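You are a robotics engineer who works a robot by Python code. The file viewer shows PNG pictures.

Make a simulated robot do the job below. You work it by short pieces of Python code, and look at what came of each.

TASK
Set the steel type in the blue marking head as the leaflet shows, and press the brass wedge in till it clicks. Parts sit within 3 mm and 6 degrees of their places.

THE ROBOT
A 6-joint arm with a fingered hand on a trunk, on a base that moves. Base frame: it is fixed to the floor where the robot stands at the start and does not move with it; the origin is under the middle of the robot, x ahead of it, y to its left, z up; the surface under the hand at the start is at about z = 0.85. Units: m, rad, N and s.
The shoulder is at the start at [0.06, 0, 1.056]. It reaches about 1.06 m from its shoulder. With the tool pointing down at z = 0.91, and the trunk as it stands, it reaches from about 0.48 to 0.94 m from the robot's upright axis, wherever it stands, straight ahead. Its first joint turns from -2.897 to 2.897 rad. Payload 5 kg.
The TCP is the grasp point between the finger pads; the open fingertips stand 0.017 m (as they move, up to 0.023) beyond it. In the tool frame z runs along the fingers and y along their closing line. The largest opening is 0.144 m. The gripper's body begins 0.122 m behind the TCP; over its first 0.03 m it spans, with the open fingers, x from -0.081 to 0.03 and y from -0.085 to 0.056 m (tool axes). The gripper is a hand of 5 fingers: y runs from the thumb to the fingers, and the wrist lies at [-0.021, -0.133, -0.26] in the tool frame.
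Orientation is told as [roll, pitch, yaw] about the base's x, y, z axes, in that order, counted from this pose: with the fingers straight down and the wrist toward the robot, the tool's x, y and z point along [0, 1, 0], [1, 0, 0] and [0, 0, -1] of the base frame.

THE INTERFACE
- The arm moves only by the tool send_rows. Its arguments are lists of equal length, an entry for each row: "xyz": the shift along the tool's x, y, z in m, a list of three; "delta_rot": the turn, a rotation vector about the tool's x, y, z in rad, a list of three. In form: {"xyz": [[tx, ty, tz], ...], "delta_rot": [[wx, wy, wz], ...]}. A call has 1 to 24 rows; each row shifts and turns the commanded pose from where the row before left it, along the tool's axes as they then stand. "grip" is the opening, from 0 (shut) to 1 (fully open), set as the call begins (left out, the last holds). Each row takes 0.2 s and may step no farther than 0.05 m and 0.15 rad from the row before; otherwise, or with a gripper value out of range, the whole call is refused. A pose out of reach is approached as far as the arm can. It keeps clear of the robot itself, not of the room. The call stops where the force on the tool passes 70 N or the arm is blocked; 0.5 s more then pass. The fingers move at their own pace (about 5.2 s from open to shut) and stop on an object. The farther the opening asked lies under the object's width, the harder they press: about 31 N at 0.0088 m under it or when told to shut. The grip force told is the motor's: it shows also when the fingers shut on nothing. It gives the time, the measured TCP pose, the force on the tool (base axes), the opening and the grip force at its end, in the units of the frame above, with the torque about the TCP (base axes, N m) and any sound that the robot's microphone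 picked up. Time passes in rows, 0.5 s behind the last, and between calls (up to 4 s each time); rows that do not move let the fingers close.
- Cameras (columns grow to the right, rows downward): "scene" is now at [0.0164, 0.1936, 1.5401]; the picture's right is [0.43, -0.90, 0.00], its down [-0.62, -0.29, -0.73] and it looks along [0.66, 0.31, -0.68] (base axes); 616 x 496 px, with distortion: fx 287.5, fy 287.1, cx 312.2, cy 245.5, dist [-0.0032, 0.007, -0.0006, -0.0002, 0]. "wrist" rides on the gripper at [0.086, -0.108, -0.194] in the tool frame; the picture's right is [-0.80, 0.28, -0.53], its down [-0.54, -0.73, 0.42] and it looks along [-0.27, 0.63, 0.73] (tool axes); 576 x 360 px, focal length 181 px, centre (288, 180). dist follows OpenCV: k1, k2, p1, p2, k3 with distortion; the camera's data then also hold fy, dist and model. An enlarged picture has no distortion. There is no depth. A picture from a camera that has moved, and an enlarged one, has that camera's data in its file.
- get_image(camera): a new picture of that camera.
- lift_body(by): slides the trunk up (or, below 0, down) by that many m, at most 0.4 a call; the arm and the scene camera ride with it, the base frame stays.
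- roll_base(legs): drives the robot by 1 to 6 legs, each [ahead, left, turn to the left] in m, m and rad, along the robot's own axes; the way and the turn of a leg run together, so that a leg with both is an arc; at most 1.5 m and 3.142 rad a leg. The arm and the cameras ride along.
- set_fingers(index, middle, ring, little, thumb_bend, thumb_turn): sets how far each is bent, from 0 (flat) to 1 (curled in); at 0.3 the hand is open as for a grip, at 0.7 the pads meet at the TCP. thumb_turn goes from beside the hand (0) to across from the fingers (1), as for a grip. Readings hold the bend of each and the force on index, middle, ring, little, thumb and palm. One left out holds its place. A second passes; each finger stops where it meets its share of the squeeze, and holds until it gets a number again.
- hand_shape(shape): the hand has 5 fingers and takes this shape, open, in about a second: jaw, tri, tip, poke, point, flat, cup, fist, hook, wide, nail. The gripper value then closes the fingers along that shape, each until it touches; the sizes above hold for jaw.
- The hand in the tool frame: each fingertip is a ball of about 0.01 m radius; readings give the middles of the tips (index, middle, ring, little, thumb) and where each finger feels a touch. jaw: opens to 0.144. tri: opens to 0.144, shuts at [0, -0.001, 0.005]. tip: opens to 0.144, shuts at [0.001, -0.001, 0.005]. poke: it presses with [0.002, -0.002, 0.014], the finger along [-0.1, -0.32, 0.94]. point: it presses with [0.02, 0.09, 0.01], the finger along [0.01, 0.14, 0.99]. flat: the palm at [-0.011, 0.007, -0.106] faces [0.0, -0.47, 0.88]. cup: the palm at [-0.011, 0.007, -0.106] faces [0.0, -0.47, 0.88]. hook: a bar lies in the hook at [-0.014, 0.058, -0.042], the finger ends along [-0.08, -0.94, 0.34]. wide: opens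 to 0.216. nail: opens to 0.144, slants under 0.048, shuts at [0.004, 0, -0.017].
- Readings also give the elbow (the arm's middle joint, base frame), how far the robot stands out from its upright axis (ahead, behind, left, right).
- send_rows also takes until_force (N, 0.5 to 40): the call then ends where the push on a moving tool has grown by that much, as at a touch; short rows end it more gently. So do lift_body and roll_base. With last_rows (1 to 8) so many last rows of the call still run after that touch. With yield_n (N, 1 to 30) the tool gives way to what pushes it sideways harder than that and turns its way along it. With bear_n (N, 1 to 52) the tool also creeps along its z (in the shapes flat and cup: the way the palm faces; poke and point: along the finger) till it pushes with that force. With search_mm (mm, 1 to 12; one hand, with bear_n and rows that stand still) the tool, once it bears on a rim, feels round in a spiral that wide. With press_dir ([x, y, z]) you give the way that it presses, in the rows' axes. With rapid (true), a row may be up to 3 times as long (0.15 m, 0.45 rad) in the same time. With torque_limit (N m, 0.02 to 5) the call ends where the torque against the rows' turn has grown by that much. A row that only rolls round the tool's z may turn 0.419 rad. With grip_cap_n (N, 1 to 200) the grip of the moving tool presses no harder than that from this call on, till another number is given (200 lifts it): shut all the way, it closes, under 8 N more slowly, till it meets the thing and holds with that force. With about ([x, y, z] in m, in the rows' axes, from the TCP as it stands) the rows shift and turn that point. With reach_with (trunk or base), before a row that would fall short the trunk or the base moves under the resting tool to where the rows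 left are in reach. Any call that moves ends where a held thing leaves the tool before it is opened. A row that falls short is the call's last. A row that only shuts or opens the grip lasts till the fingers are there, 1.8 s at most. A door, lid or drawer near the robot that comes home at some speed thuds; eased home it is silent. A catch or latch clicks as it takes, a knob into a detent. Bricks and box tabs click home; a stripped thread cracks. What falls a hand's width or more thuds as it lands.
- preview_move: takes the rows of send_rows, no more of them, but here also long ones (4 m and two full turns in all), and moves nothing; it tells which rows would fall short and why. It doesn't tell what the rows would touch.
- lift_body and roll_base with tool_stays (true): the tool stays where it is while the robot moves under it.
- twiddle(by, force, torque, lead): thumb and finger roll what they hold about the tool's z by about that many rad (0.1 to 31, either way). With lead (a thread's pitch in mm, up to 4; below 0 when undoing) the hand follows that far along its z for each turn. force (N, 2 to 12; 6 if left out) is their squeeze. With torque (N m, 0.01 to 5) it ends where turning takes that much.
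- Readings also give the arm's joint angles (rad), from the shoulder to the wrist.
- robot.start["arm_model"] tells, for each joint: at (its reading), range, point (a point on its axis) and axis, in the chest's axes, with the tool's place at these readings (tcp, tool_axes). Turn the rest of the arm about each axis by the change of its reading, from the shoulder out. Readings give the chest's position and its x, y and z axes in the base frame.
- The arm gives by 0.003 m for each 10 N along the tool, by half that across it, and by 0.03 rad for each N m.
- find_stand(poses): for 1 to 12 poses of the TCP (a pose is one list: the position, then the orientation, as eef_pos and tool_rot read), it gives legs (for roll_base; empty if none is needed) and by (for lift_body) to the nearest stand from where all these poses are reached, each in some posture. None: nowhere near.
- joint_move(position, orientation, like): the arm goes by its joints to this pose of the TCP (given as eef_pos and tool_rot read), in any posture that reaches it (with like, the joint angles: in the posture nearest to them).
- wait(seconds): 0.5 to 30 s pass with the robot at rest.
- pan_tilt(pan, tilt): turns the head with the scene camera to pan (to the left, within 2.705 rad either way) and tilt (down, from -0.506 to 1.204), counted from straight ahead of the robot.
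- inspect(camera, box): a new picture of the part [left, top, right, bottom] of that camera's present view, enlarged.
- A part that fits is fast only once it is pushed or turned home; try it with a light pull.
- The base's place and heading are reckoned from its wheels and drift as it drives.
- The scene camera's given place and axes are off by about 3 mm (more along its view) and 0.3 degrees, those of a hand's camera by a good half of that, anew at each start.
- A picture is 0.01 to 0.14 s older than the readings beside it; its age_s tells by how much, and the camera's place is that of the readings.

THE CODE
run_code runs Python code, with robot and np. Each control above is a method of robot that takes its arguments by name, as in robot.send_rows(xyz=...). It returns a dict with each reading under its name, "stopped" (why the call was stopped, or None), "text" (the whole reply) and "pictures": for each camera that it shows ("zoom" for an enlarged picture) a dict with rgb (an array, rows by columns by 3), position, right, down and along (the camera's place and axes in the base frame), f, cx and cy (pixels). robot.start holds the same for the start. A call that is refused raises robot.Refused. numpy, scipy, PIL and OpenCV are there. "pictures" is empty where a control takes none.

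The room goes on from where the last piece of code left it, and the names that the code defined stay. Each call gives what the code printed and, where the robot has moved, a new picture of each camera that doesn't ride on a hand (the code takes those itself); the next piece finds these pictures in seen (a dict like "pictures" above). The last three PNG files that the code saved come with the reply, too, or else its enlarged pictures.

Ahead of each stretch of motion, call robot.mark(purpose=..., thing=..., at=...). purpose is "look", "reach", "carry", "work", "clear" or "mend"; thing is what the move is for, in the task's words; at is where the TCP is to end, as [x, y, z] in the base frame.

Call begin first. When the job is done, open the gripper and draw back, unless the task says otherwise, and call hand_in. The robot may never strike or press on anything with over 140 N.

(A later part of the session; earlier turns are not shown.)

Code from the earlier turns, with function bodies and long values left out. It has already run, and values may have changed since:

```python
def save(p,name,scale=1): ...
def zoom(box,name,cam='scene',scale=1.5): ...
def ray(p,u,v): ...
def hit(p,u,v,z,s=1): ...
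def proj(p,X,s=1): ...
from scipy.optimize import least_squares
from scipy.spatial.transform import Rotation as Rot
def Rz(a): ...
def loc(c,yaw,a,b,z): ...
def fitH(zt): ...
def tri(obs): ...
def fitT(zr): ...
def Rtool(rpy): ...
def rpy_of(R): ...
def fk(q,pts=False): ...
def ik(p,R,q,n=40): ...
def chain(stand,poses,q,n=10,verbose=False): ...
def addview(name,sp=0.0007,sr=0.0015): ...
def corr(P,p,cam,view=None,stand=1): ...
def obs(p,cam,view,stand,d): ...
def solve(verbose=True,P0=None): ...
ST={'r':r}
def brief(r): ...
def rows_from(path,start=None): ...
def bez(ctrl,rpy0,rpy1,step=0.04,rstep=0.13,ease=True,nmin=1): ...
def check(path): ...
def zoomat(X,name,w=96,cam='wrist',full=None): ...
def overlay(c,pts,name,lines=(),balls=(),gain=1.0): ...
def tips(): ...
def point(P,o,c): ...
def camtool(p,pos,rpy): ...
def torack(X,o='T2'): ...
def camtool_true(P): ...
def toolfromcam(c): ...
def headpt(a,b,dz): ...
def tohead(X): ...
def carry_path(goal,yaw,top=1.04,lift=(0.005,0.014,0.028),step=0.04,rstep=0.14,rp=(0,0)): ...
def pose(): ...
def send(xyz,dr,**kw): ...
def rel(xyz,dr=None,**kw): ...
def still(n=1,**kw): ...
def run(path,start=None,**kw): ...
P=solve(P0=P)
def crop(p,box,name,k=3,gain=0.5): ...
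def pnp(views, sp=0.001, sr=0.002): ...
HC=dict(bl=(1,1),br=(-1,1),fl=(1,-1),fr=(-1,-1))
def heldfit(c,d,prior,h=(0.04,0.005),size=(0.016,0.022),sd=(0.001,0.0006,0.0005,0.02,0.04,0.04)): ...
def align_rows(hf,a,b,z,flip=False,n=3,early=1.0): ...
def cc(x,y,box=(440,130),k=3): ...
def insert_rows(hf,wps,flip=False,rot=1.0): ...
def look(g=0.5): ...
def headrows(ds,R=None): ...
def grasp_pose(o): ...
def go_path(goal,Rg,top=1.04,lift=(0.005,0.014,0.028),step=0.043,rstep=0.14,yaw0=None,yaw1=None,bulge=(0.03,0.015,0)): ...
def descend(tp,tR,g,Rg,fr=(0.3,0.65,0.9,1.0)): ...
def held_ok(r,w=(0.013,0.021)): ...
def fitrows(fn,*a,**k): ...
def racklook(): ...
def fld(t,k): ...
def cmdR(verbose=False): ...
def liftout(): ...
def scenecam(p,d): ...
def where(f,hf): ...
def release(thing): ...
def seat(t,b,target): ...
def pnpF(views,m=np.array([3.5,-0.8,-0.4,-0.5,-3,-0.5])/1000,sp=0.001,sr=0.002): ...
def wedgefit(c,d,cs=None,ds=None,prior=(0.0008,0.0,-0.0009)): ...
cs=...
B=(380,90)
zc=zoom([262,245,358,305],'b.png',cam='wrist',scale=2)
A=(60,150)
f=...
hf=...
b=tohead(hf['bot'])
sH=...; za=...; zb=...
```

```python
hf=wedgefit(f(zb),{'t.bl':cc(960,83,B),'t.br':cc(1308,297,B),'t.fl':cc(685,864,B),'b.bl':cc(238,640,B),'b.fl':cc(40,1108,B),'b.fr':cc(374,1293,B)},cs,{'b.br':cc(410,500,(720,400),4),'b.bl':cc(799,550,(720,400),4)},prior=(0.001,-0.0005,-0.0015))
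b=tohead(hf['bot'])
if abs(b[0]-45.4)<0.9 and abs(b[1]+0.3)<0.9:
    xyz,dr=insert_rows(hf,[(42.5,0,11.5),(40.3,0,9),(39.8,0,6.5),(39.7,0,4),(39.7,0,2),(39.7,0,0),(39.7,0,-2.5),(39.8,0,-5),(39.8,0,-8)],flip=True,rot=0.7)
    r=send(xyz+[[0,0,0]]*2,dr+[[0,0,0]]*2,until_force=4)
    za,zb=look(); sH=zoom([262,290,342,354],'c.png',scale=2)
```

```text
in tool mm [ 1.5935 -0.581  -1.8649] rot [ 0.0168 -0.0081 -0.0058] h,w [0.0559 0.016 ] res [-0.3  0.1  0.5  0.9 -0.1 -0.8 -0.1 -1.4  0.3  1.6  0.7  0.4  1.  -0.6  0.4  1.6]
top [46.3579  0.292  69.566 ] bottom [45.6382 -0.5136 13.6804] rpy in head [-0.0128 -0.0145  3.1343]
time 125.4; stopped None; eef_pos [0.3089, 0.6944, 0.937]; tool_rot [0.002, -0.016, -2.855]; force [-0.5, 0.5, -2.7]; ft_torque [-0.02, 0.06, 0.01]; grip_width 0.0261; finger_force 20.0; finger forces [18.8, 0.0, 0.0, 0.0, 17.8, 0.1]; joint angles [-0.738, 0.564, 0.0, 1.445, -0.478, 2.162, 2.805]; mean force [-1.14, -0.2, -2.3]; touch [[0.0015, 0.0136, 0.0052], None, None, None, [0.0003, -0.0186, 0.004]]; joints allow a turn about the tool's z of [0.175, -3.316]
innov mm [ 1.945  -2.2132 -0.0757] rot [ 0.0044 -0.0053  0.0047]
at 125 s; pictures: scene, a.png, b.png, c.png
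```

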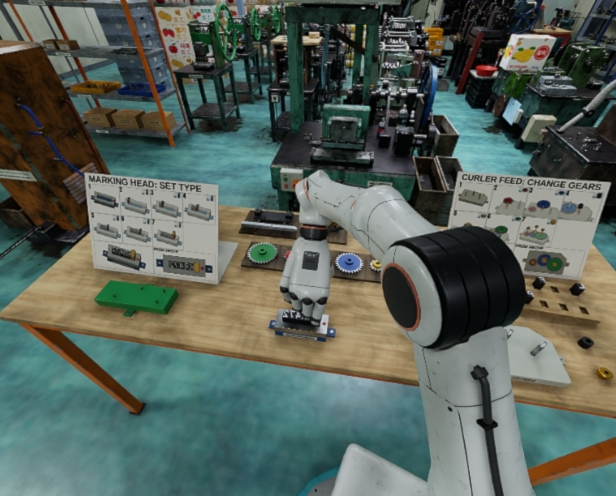

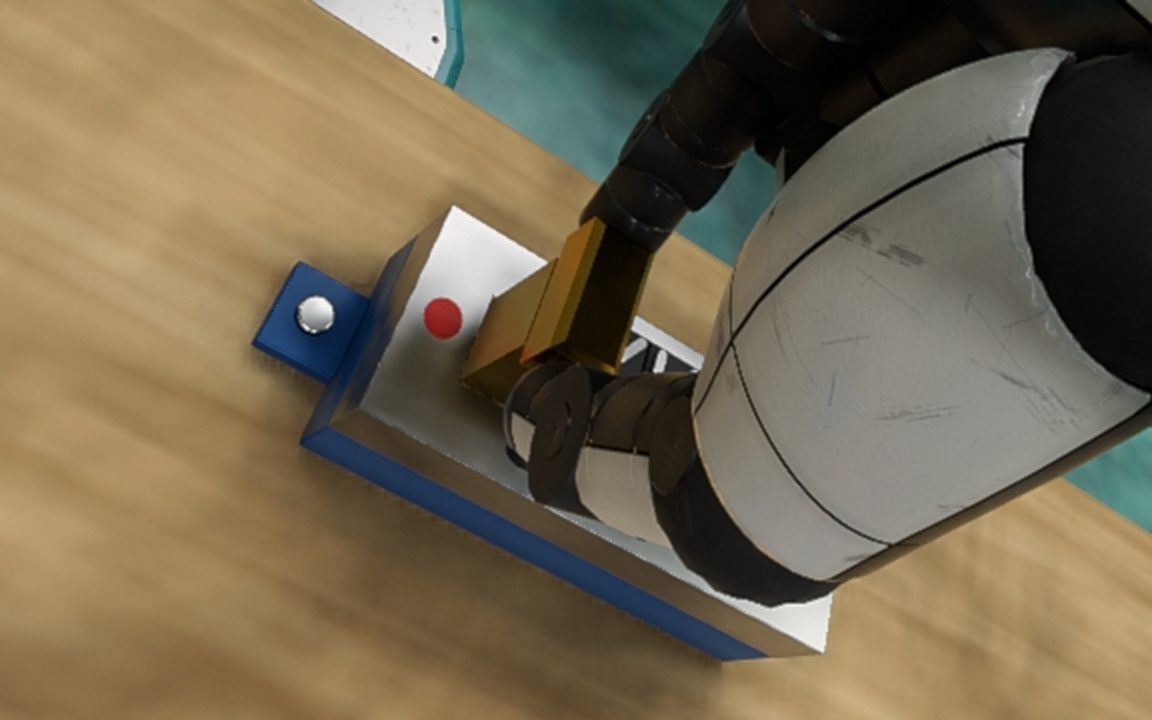

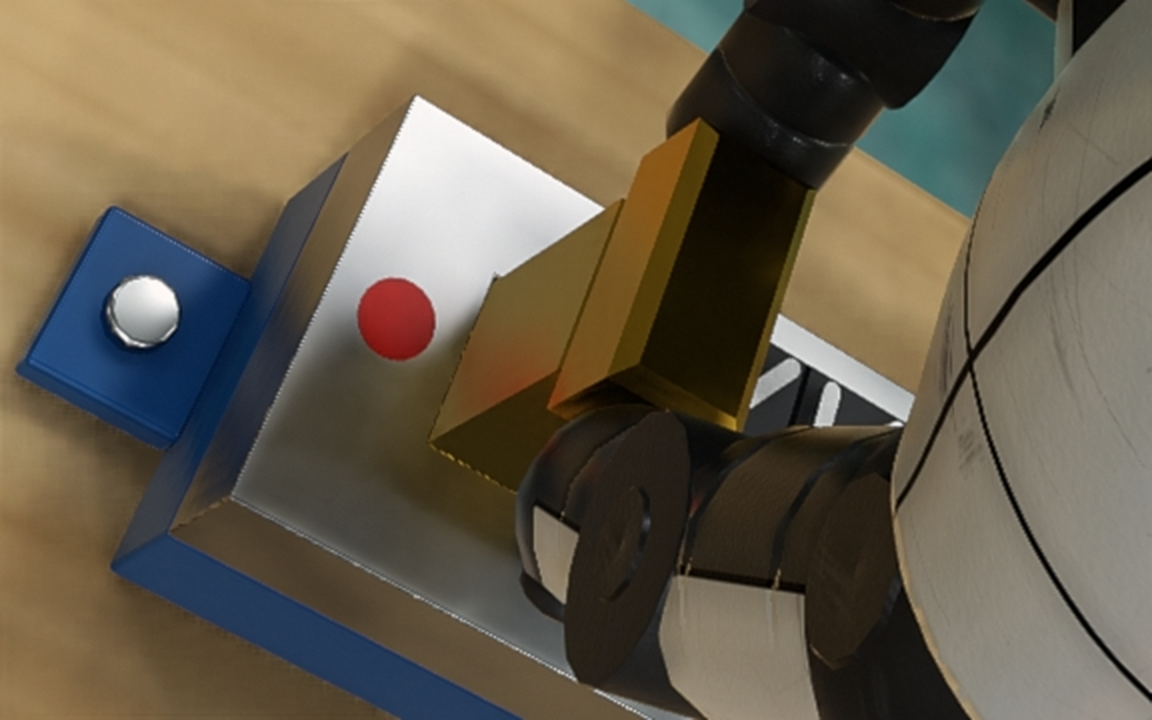

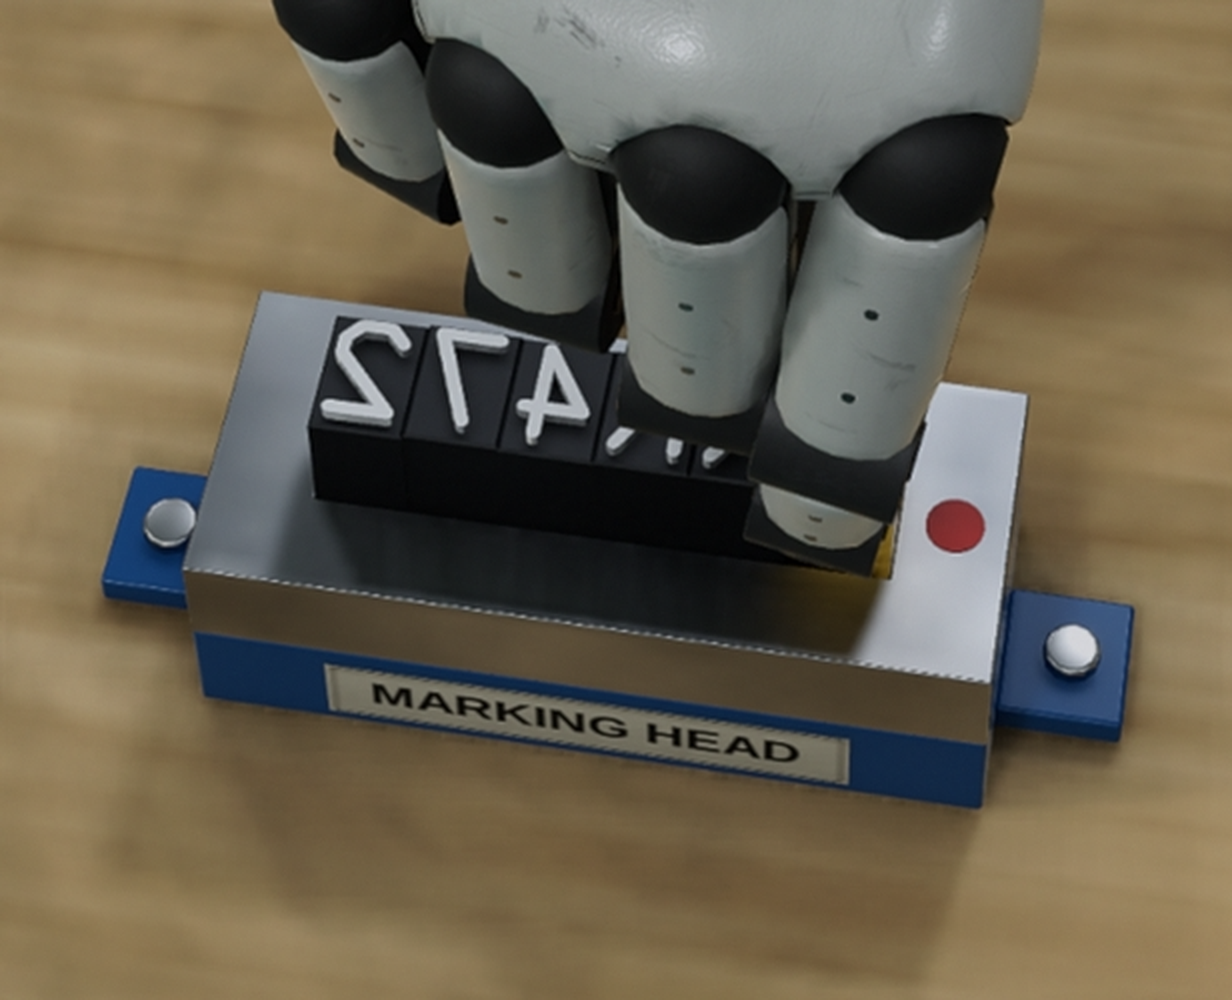

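```python
robot.mark(purpose='work',thing='brass wedge',at=(pose()[0]+[0,0,-0.009]).tolist())
r=rel(headrows([(0,-0.25,-2),(0,0,-2),(0,0,-1.5)]+[(0,0,-1)]*11,R=cmdR()),until_force=20,grip_cap_n=28)
print(r['text'])
za,zb=look(); sH=zoom([262,290,342,354],'c.png',scale=2)
```

```text
time 128.4; stopped None; eef_pos [0.3063, 0.6958, 0.9272]; tool_rot [0.0, -0.014, -2.858]; force [0.7, 4.0, 17.5]; ft_torque [0.0, 0.01, 0.01]; grip_width 0.0268; finger_force 28.0; finger forces [28.3, 0.0, 0.1, 0.1, 30.1, 0.0]; joint angles [-0.74, 0.571, 0.0, 1.457, -0.454, 2.126, 2.822]; touch [[0.0019, 0.0135, 0.0042], None, None, None, [0.0017, -0.0182, 0.0038]]; joints allow a turn about the tool's z of [0.175, -3.316]; heard snap
innov mm [-1.461   0.4057  6.6646] rot [ 0.0042 -0.0034 -0.0013]
time: 128.4
eef_pos: [0.3063, 0.6958, 0.9272]
tool_rot: [0.0, -0.014, -2.858]
force: [0.7, 4.0, 17.5]
ft_torque: [0.0, 0.01, 0.01]
grip_width: 0.0268
finger_force: 28.0
shape: tip
bend: [0.64, 1.0, 1.0, 1.0, 0.61, 1.0]
finger forces: [28.3, 0.0, 0.1, 0.1, 30.1, 0.0]
fingertips: [[0.002, 0.0212, 0.0056], [-0.0115, -0.0037, -0.083], [-0.0347, -0.0053, -0.0926], [-0.0519, -0.0082, -0.1006], [0.0014, -0.0253, 0.004]]
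touch: [[0.0019, 0.0135, 0.0042], -, -, -, [0.0017, -0.0182, 0.0038]]
joint angles: [-0.74, 0.571, 0.0, 1.457, -0.454, 2.126, 2.822]
elbow: [0.1474, 0.4941, 1.3306]
joints allow a turn about the tool's z of: [0.175, -3.316]
trunk travel left (down, up): [-0.465, 0.125]
robot x, y, heading: [-0.0813, 0.3427, 0.002]
stands out: [0.577, 0.319, 0.475, 0.319]
chest position: [-0.0778, 0.3437, 1.0553]
chest axes: [[1.0, 0.0, -0.0004], [0.0, 1.0, -0.0015], [0.0004, 0.0015, 1.0]]
head pan, tilt: [0.445, 0.75]
heard: snap
at 128 s; pictures: scene, a.png, b.png, c.png
```

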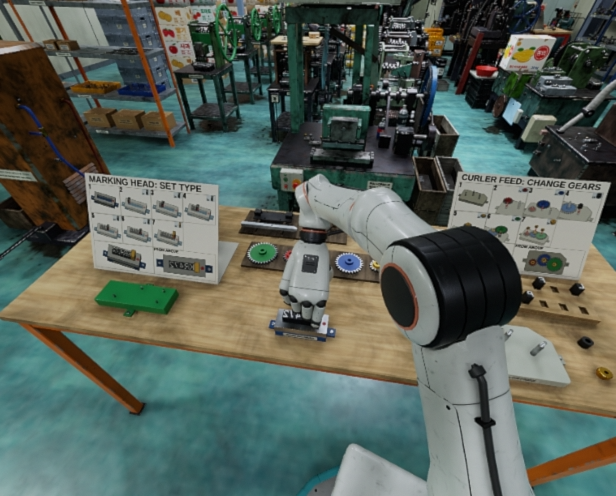

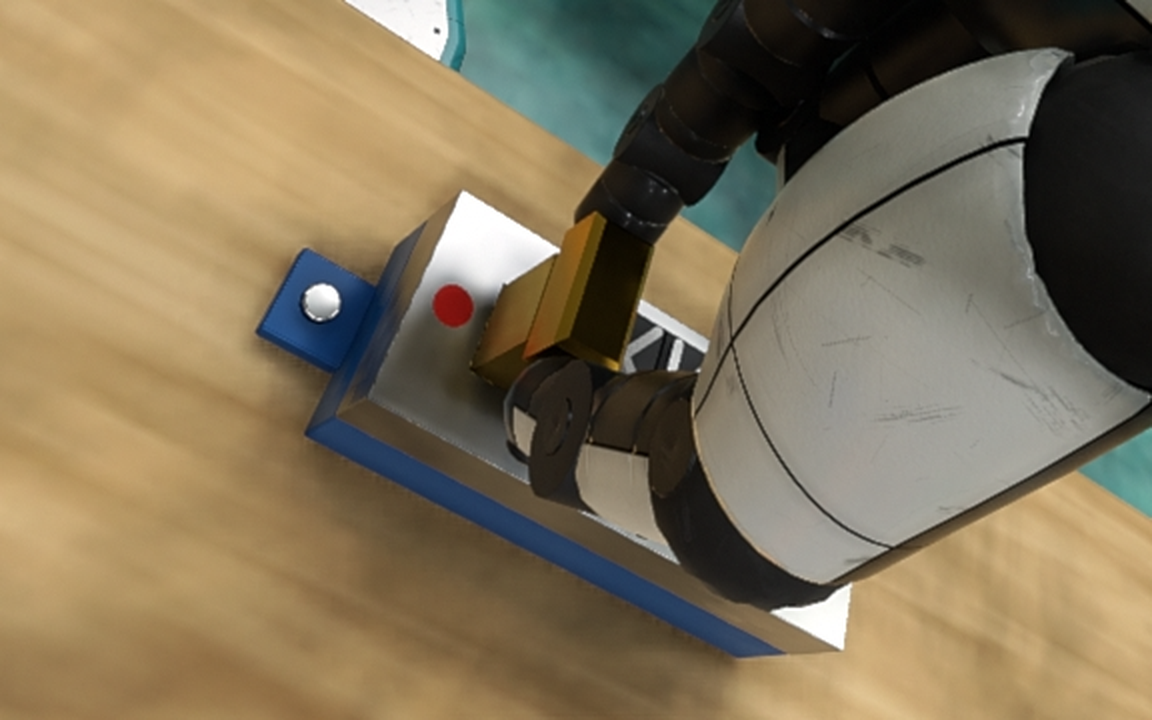

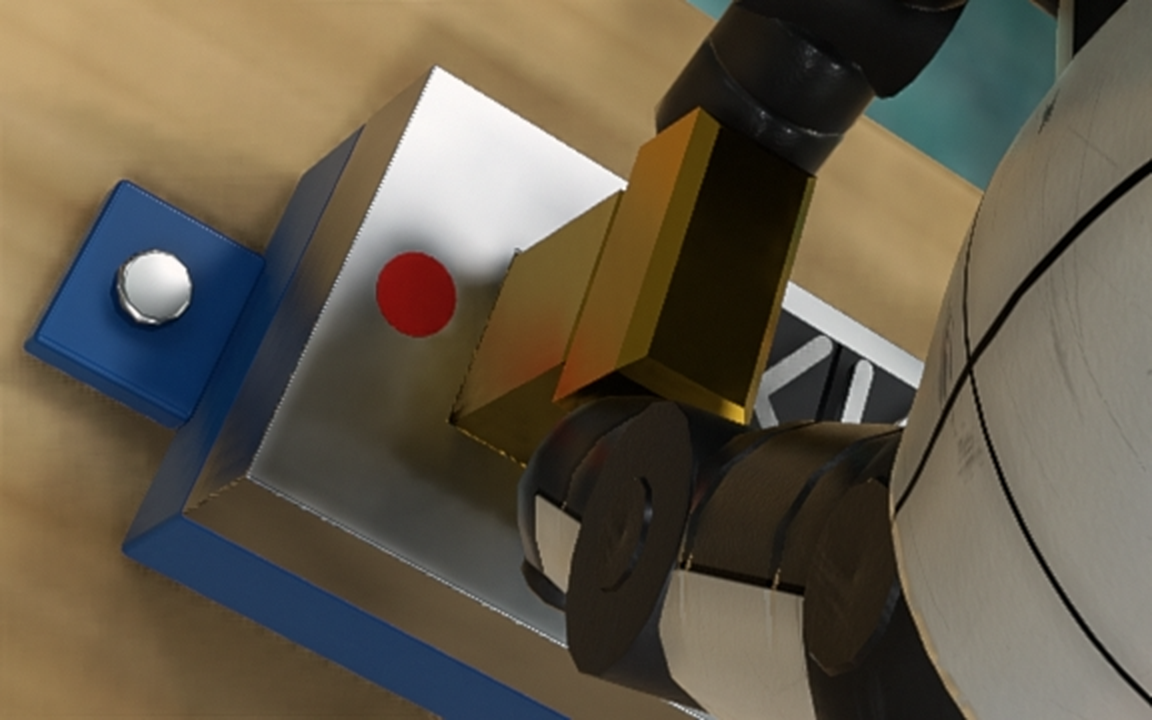

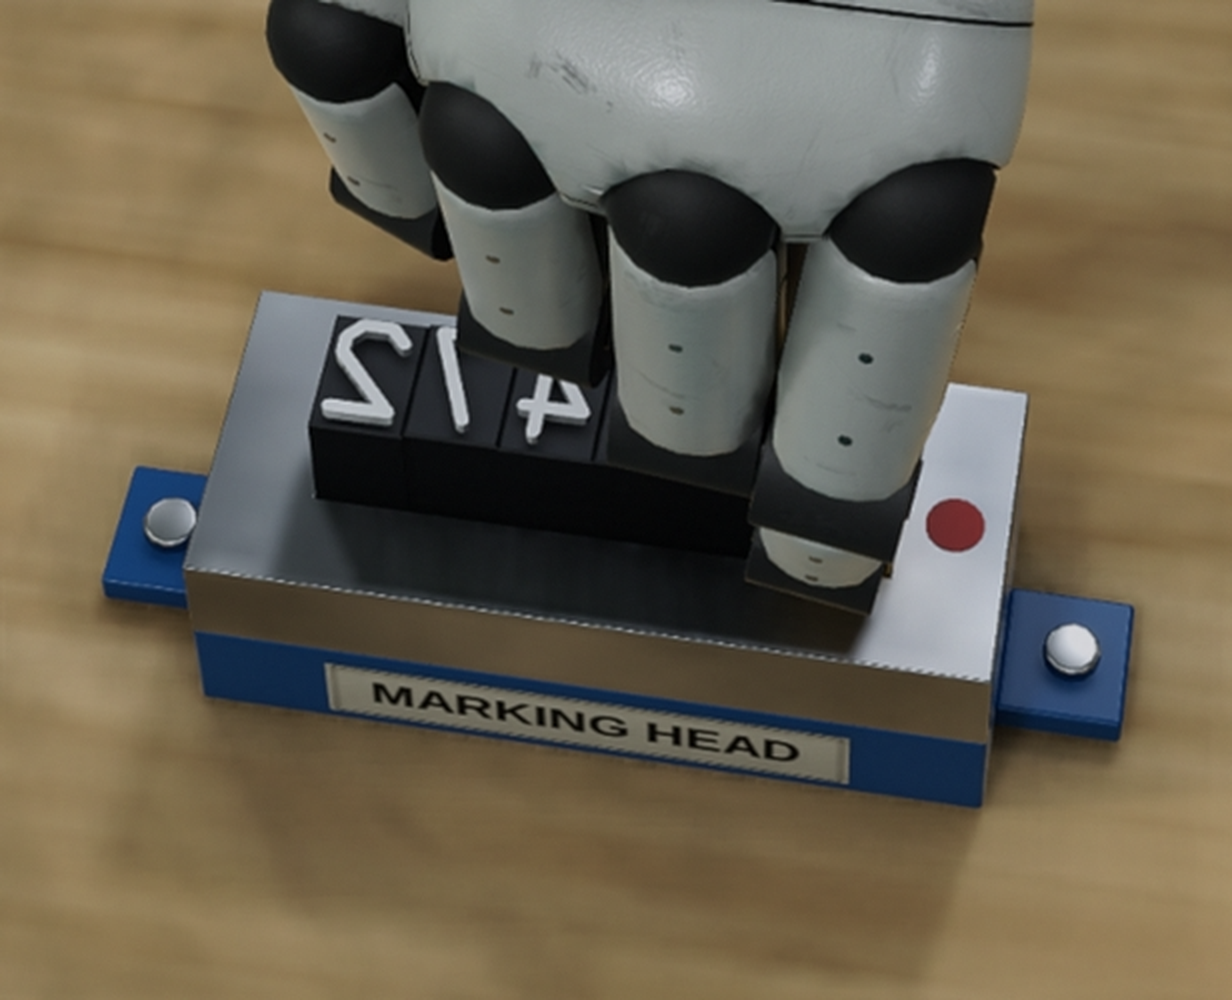

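```python
robot.mark(purpose='work',thing='brass wedge',at=[0.3063,0.6958,0.9275])
r=rel(headrows([(0.3,0,3),(0.2,0,2.5),(0,0,1.4),(0,0,0.8)],R=cmdR())+[[0,0,0]]*3)
print(r['text'])
za,zb=look()
```

```text
time 129.9; stopped None; eef_pos [0.306, 0.6975, 0.9283]; tool_rot [0.003, -0.018, -2.855]; force [-1.2, 4.5, -0.2]; ft_torque [0.01, 0.07, 0.01]; grip_width 0.0263; finger_force 28.1; finger forces [27.1, 0.0, 0.1, 0.1, 26.8, 0.1]; joint angles [-0.74, 0.571, 0.0, 1.454, -0.461, 2.135, 2.815]; mean force [-1.88, 4.39, -0.6]; touch [[0.0026, 0.0146, 0.0048], None, None, None, [0.0009, -0.0167, 0.0036]]; joints allow a turn about the tool's z of [0.175, -3.316]
innov mm [-1.2886  2.444  -2.6582] rot [-0.0019  0.0013  0.0024]
time: 129.9
eef_pos: [0.306, 0.6975, 0.9283]
tool_rot: [0.003, -0.018, -2.855]
force: [-1.2, 4.5, -0.2]
mean force: [-1.88, 4.39, -0.6]
ft_torque: [0.01, 0.07, 0.01]
grip_width: 0.0263
finger_force: 28.1
shape: tip
bend: [0.64, 1.0, 1.0, 1.0, 0.61, 1.0]
finger forces: [27.1, 0.0, 0.1, 0.1, 26.8, 0.1]
fingertips: [[0.002, 0.0212, 0.0056], [-0.0115, -0.0037, -0.083], [-0.0347, -0.0053, -0.0926], [-0.0519, -0.0082, -0.1006], [0.0014, -0.0253, 0.004]]
touch: [[0.0026, 0.0146, 0.0048], -, -, -, [0.0009, -0.0167, 0.0036]]
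joint angles: [-0.74, 0.571, 0.0, 1.454, -0.461, 2.135, 2.815]
elbow: [0.1474, 0.4941, 1.3306]
joints allow a turn about the tool's z of: [0.175, -3.316]
trunk travel left (down, up): [-0.465, 0.125]
robot x, y, heading: [-0.0814, 0.3427, 0.002]
stands out: [0.578, 0.319, 0.475, 0.319]
chest position: [-0.0776, 0.3443, 1.0552]
chest axes: [[1.0, 0.0001, -0.0007], [-0.0001, 1.0, -0.002], [0.0007, 0.002, 1.0]]
head pan, tilt: [0.445, 0.75]
at 130 s; pictures: scene, a.png, b.png, c.png
```

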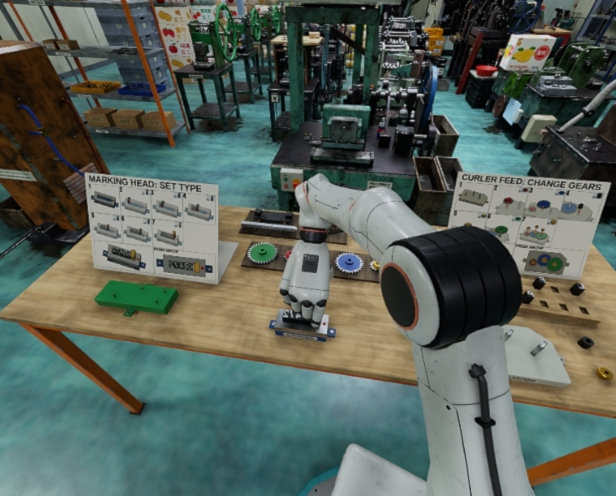

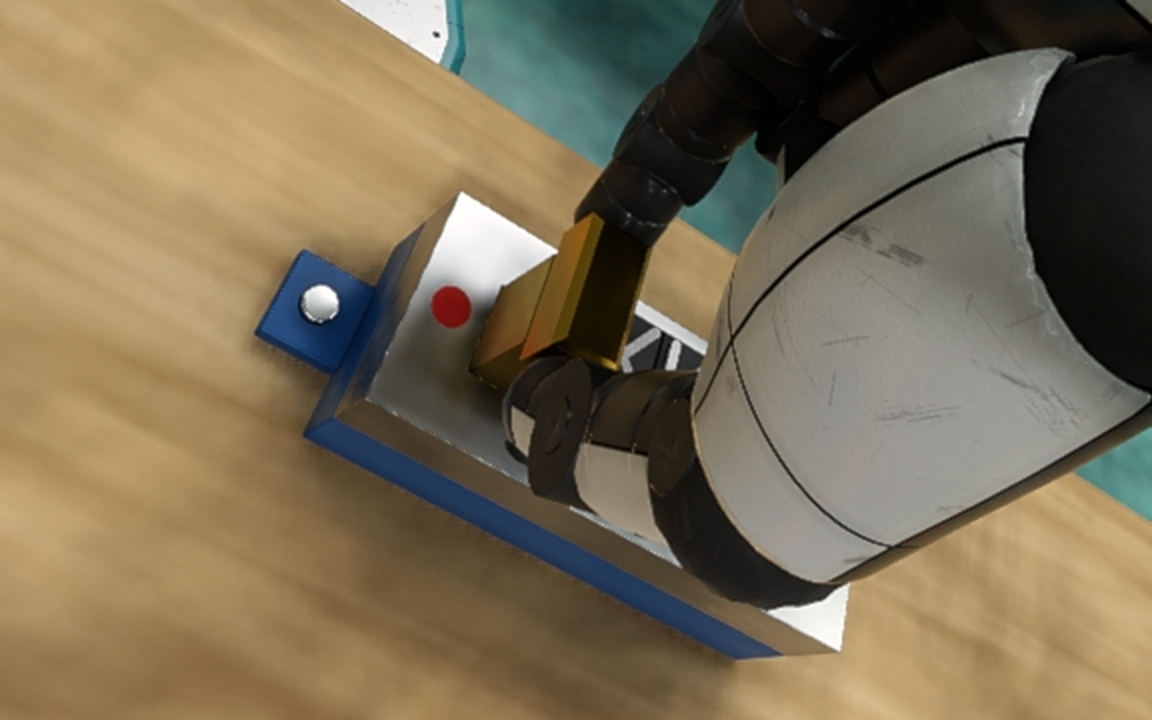

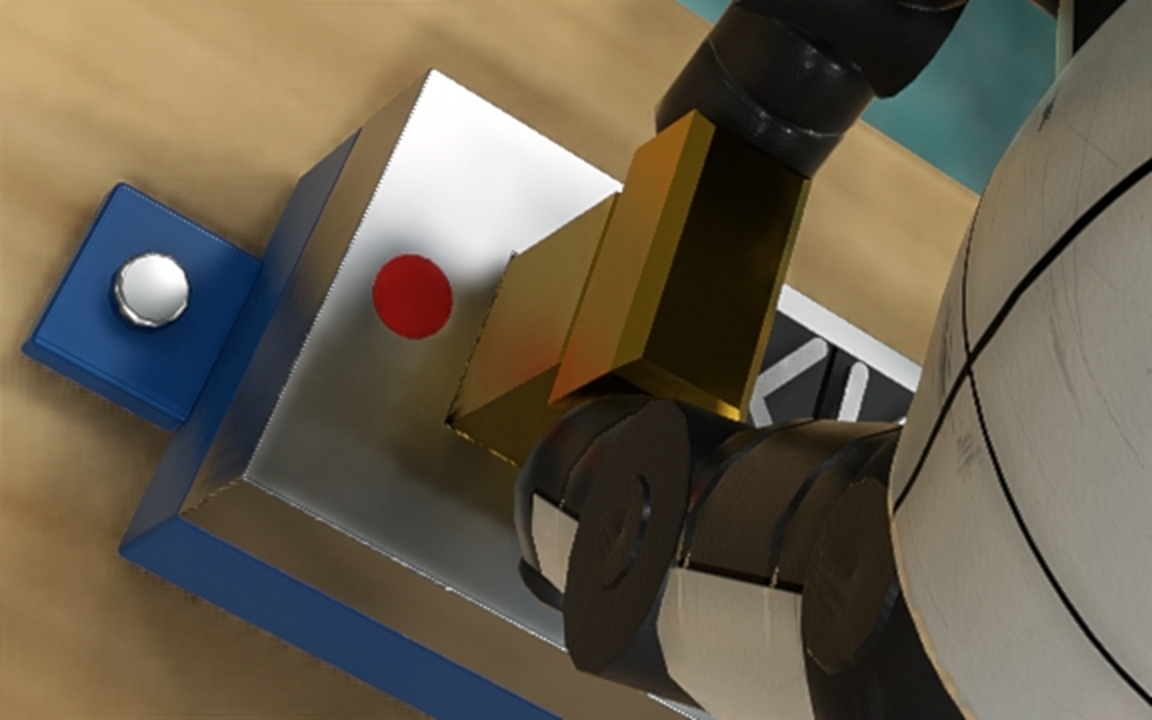

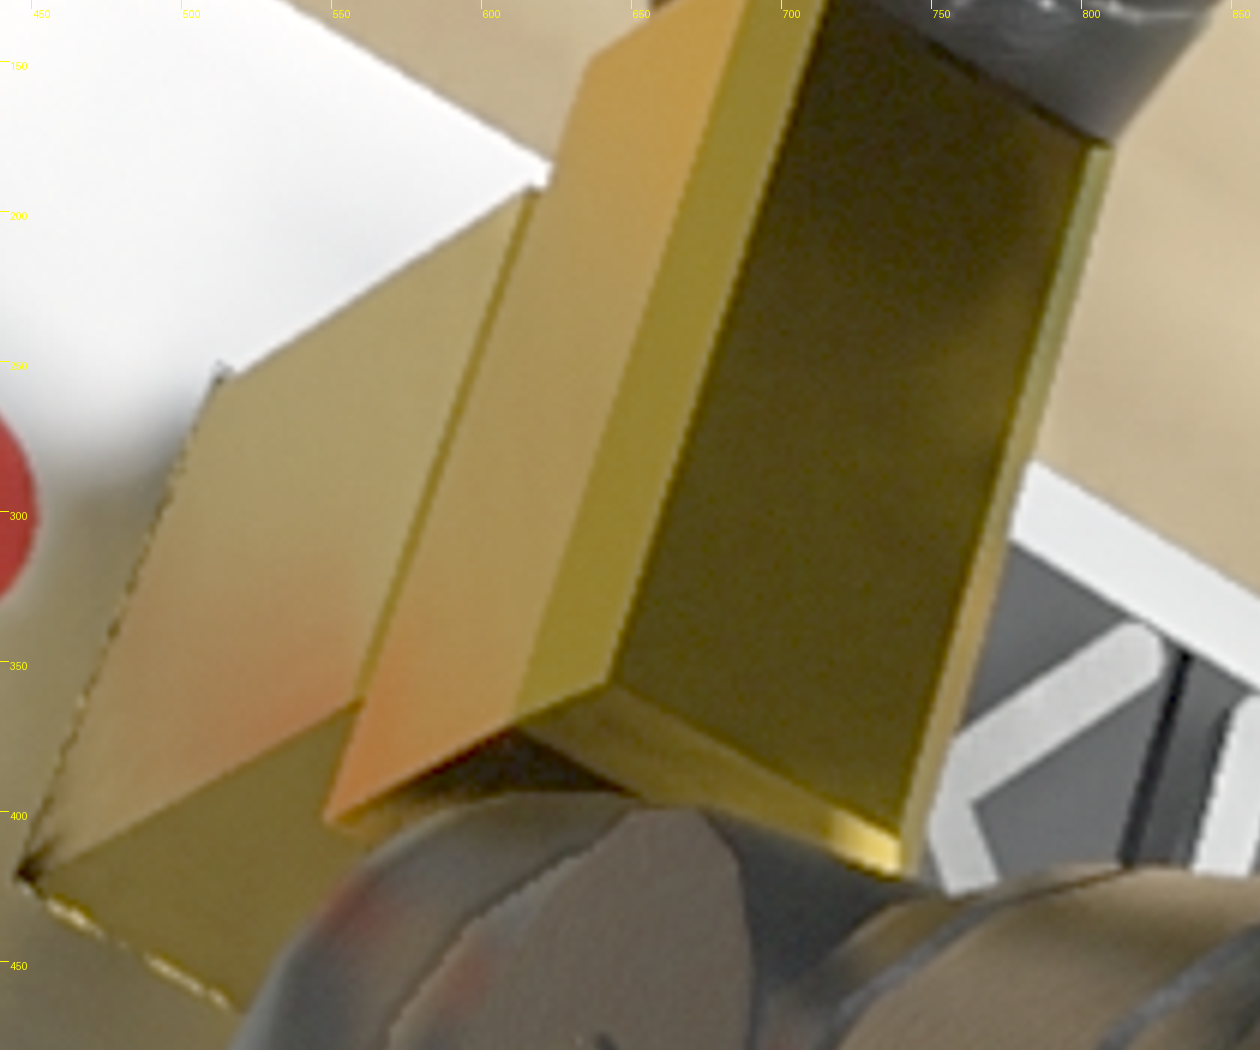

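```python
r=rel(headrows([(-0.5,0,1.0),(-0.5,0,1.0)],R=cmdR())+[[0,0,0]]*3)
za,zb=look()
```

```text
time 131.0; stopped None; eef_pos [0.3059, 0.6977, 0.9286]; tool_rot [0.003, -0.02, -2.855]; force [-2.0, 3.5, -5.9]; ft_torque [0.02, 0.06, 0.04]; grip_width 0.0262; finger_force 28.0; finger forces [26.5, 0.0, 0.0, 0.0, 26.0, 0.1]; joint angles [-0.742, 0.571, 0.0, 1.452, -0.463, 2.138, 2.813]; mean force [-1.69, 3.78, -4.92]; touch [[0.0021, 0.014, 0.0048], None, None, None, [0.0007, -0.0175, 0.0035]]; joints allow a turn about the tool's z of [0.175, -3.316]
innov mm [-0.6502  0.851  -3.445 ] rot [-0.0017  0.0027  0.0015]
at 131 s; pictures: scene, a.png, b.png, c.png
```

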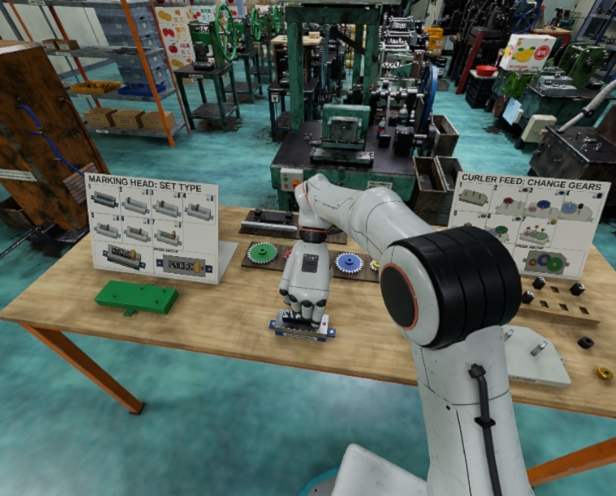

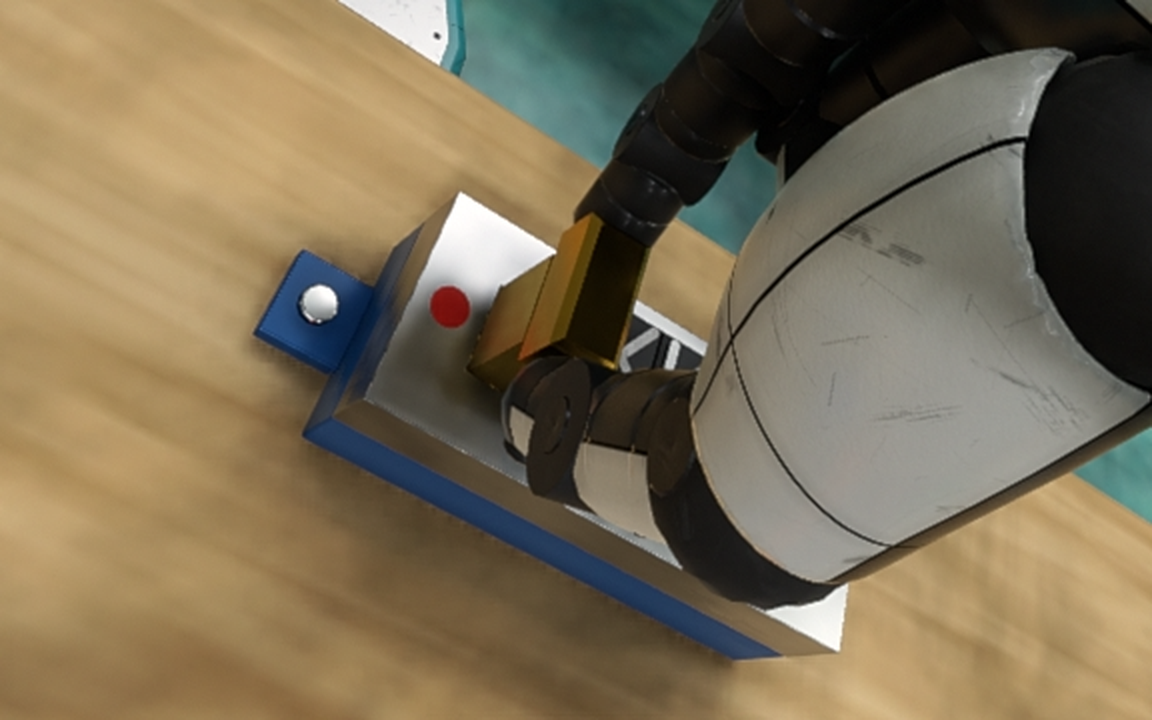

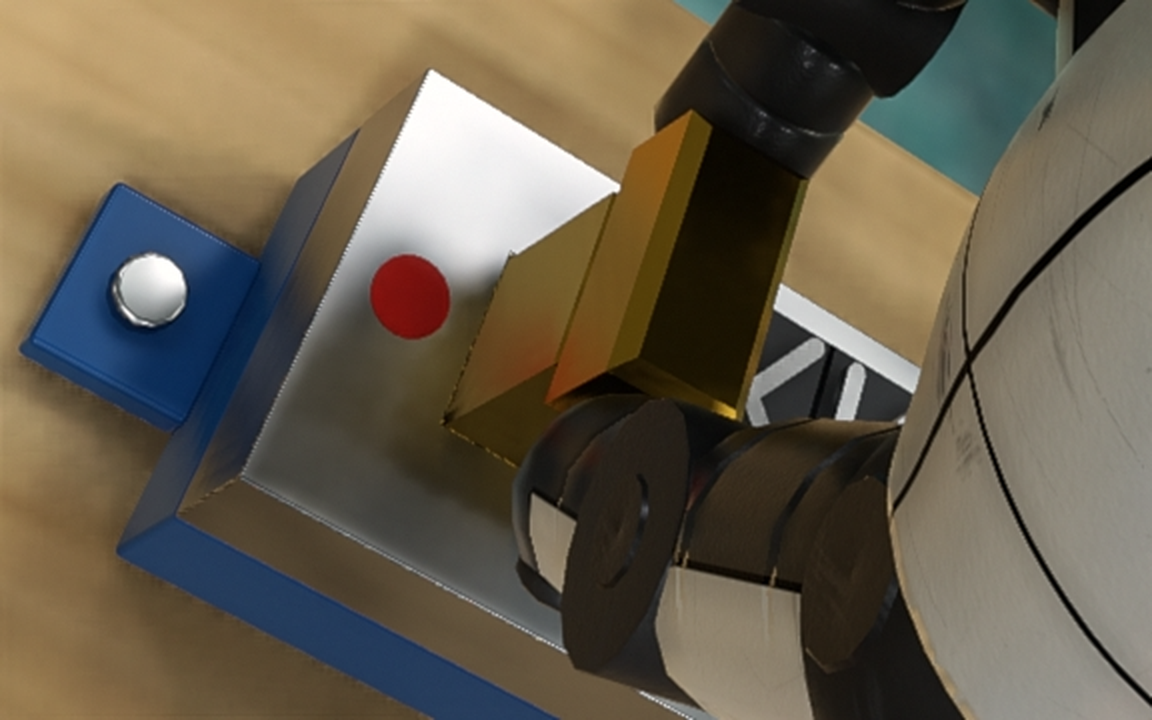

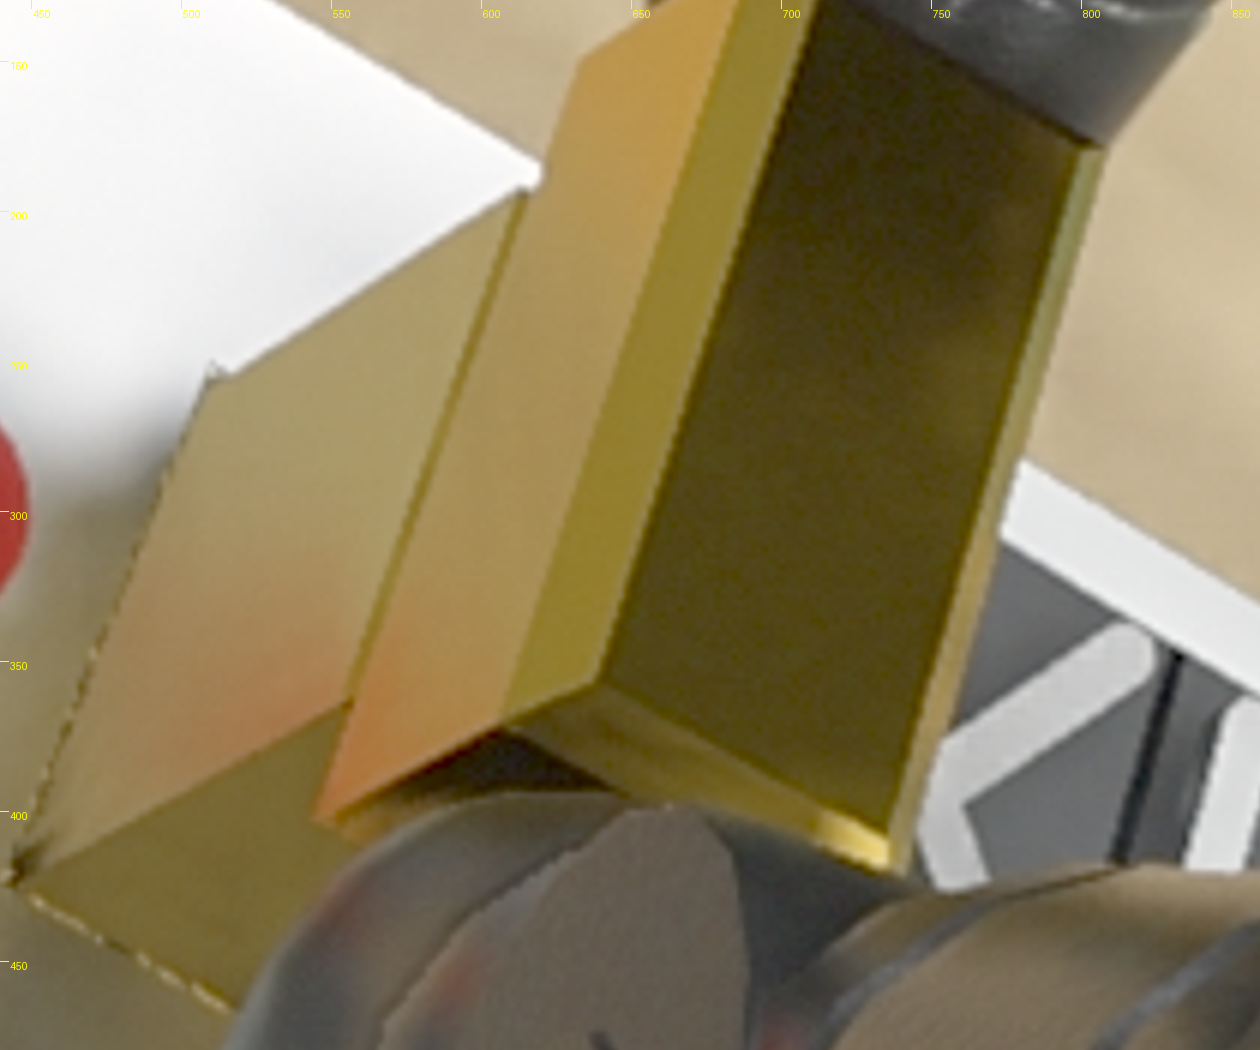

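```python
Rc=cmdR()
rows=[[0,0,0]]*2+headrows([(0,0,3),(0,0,10),(0,0,22),(5,0,32),(12,0,32),(10,0,20),(4,0,8)],R=Rc)
end=np.array(ST['r']['eef_pos'])+Rc@np.sum(rows,axis=0)
pv=robot.preview_move(xyz=[list(map(float,x)) for x in rows],delta_rot=[[0,0,0]]*len(rows))['text']; print(pv)
robot.mark(purpose='clear',thing='brass wedge',at=end.tolist())
r=rel(rows,grip=1.0)
sH=zoom([262,288,342,352],'a.png',scale=2)
pl=zoom([145,240,225,290],'b.png',scale=2)
pr=zoom([430,165,616,395],'c.png',scale=2)
```

```text
every row is in reach
fingertips at the last pose, as now bent (base frame): [[0.296, 0.658, 1.052], [0.316, 0.679, 1.14], [0.313, 0.702, 1.149], [0.31, 0.719, 1.156], [0.339, 0.672, 1.052]]
time 137.1; stopped None; eef_pos [0.3152, 0.6656, 1.0567]; tool_rot [0.0, -0.016, -2.868]; force [1.1, 0.2, 0.4]; ft_torque [0.02, 0.02, -0.01]; grip_width 0.1367; finger_force 0.1; finger forces [0.0, 0.0, 0.0, 0.0, 0.0, 0.0]; joint angles [-0.691, 0.442, 0.0, 1.328, -0.796, 2.606, 2.519]; joints allow a turn about the tool's z of [0.349, -5.585]
innov mm [-0.0218 -1.5936 -1.2512] rot [ 0.0029 -0.0012 -0.0121]
at 138 s; pictures: scene, a.png, b.png, c.png
```

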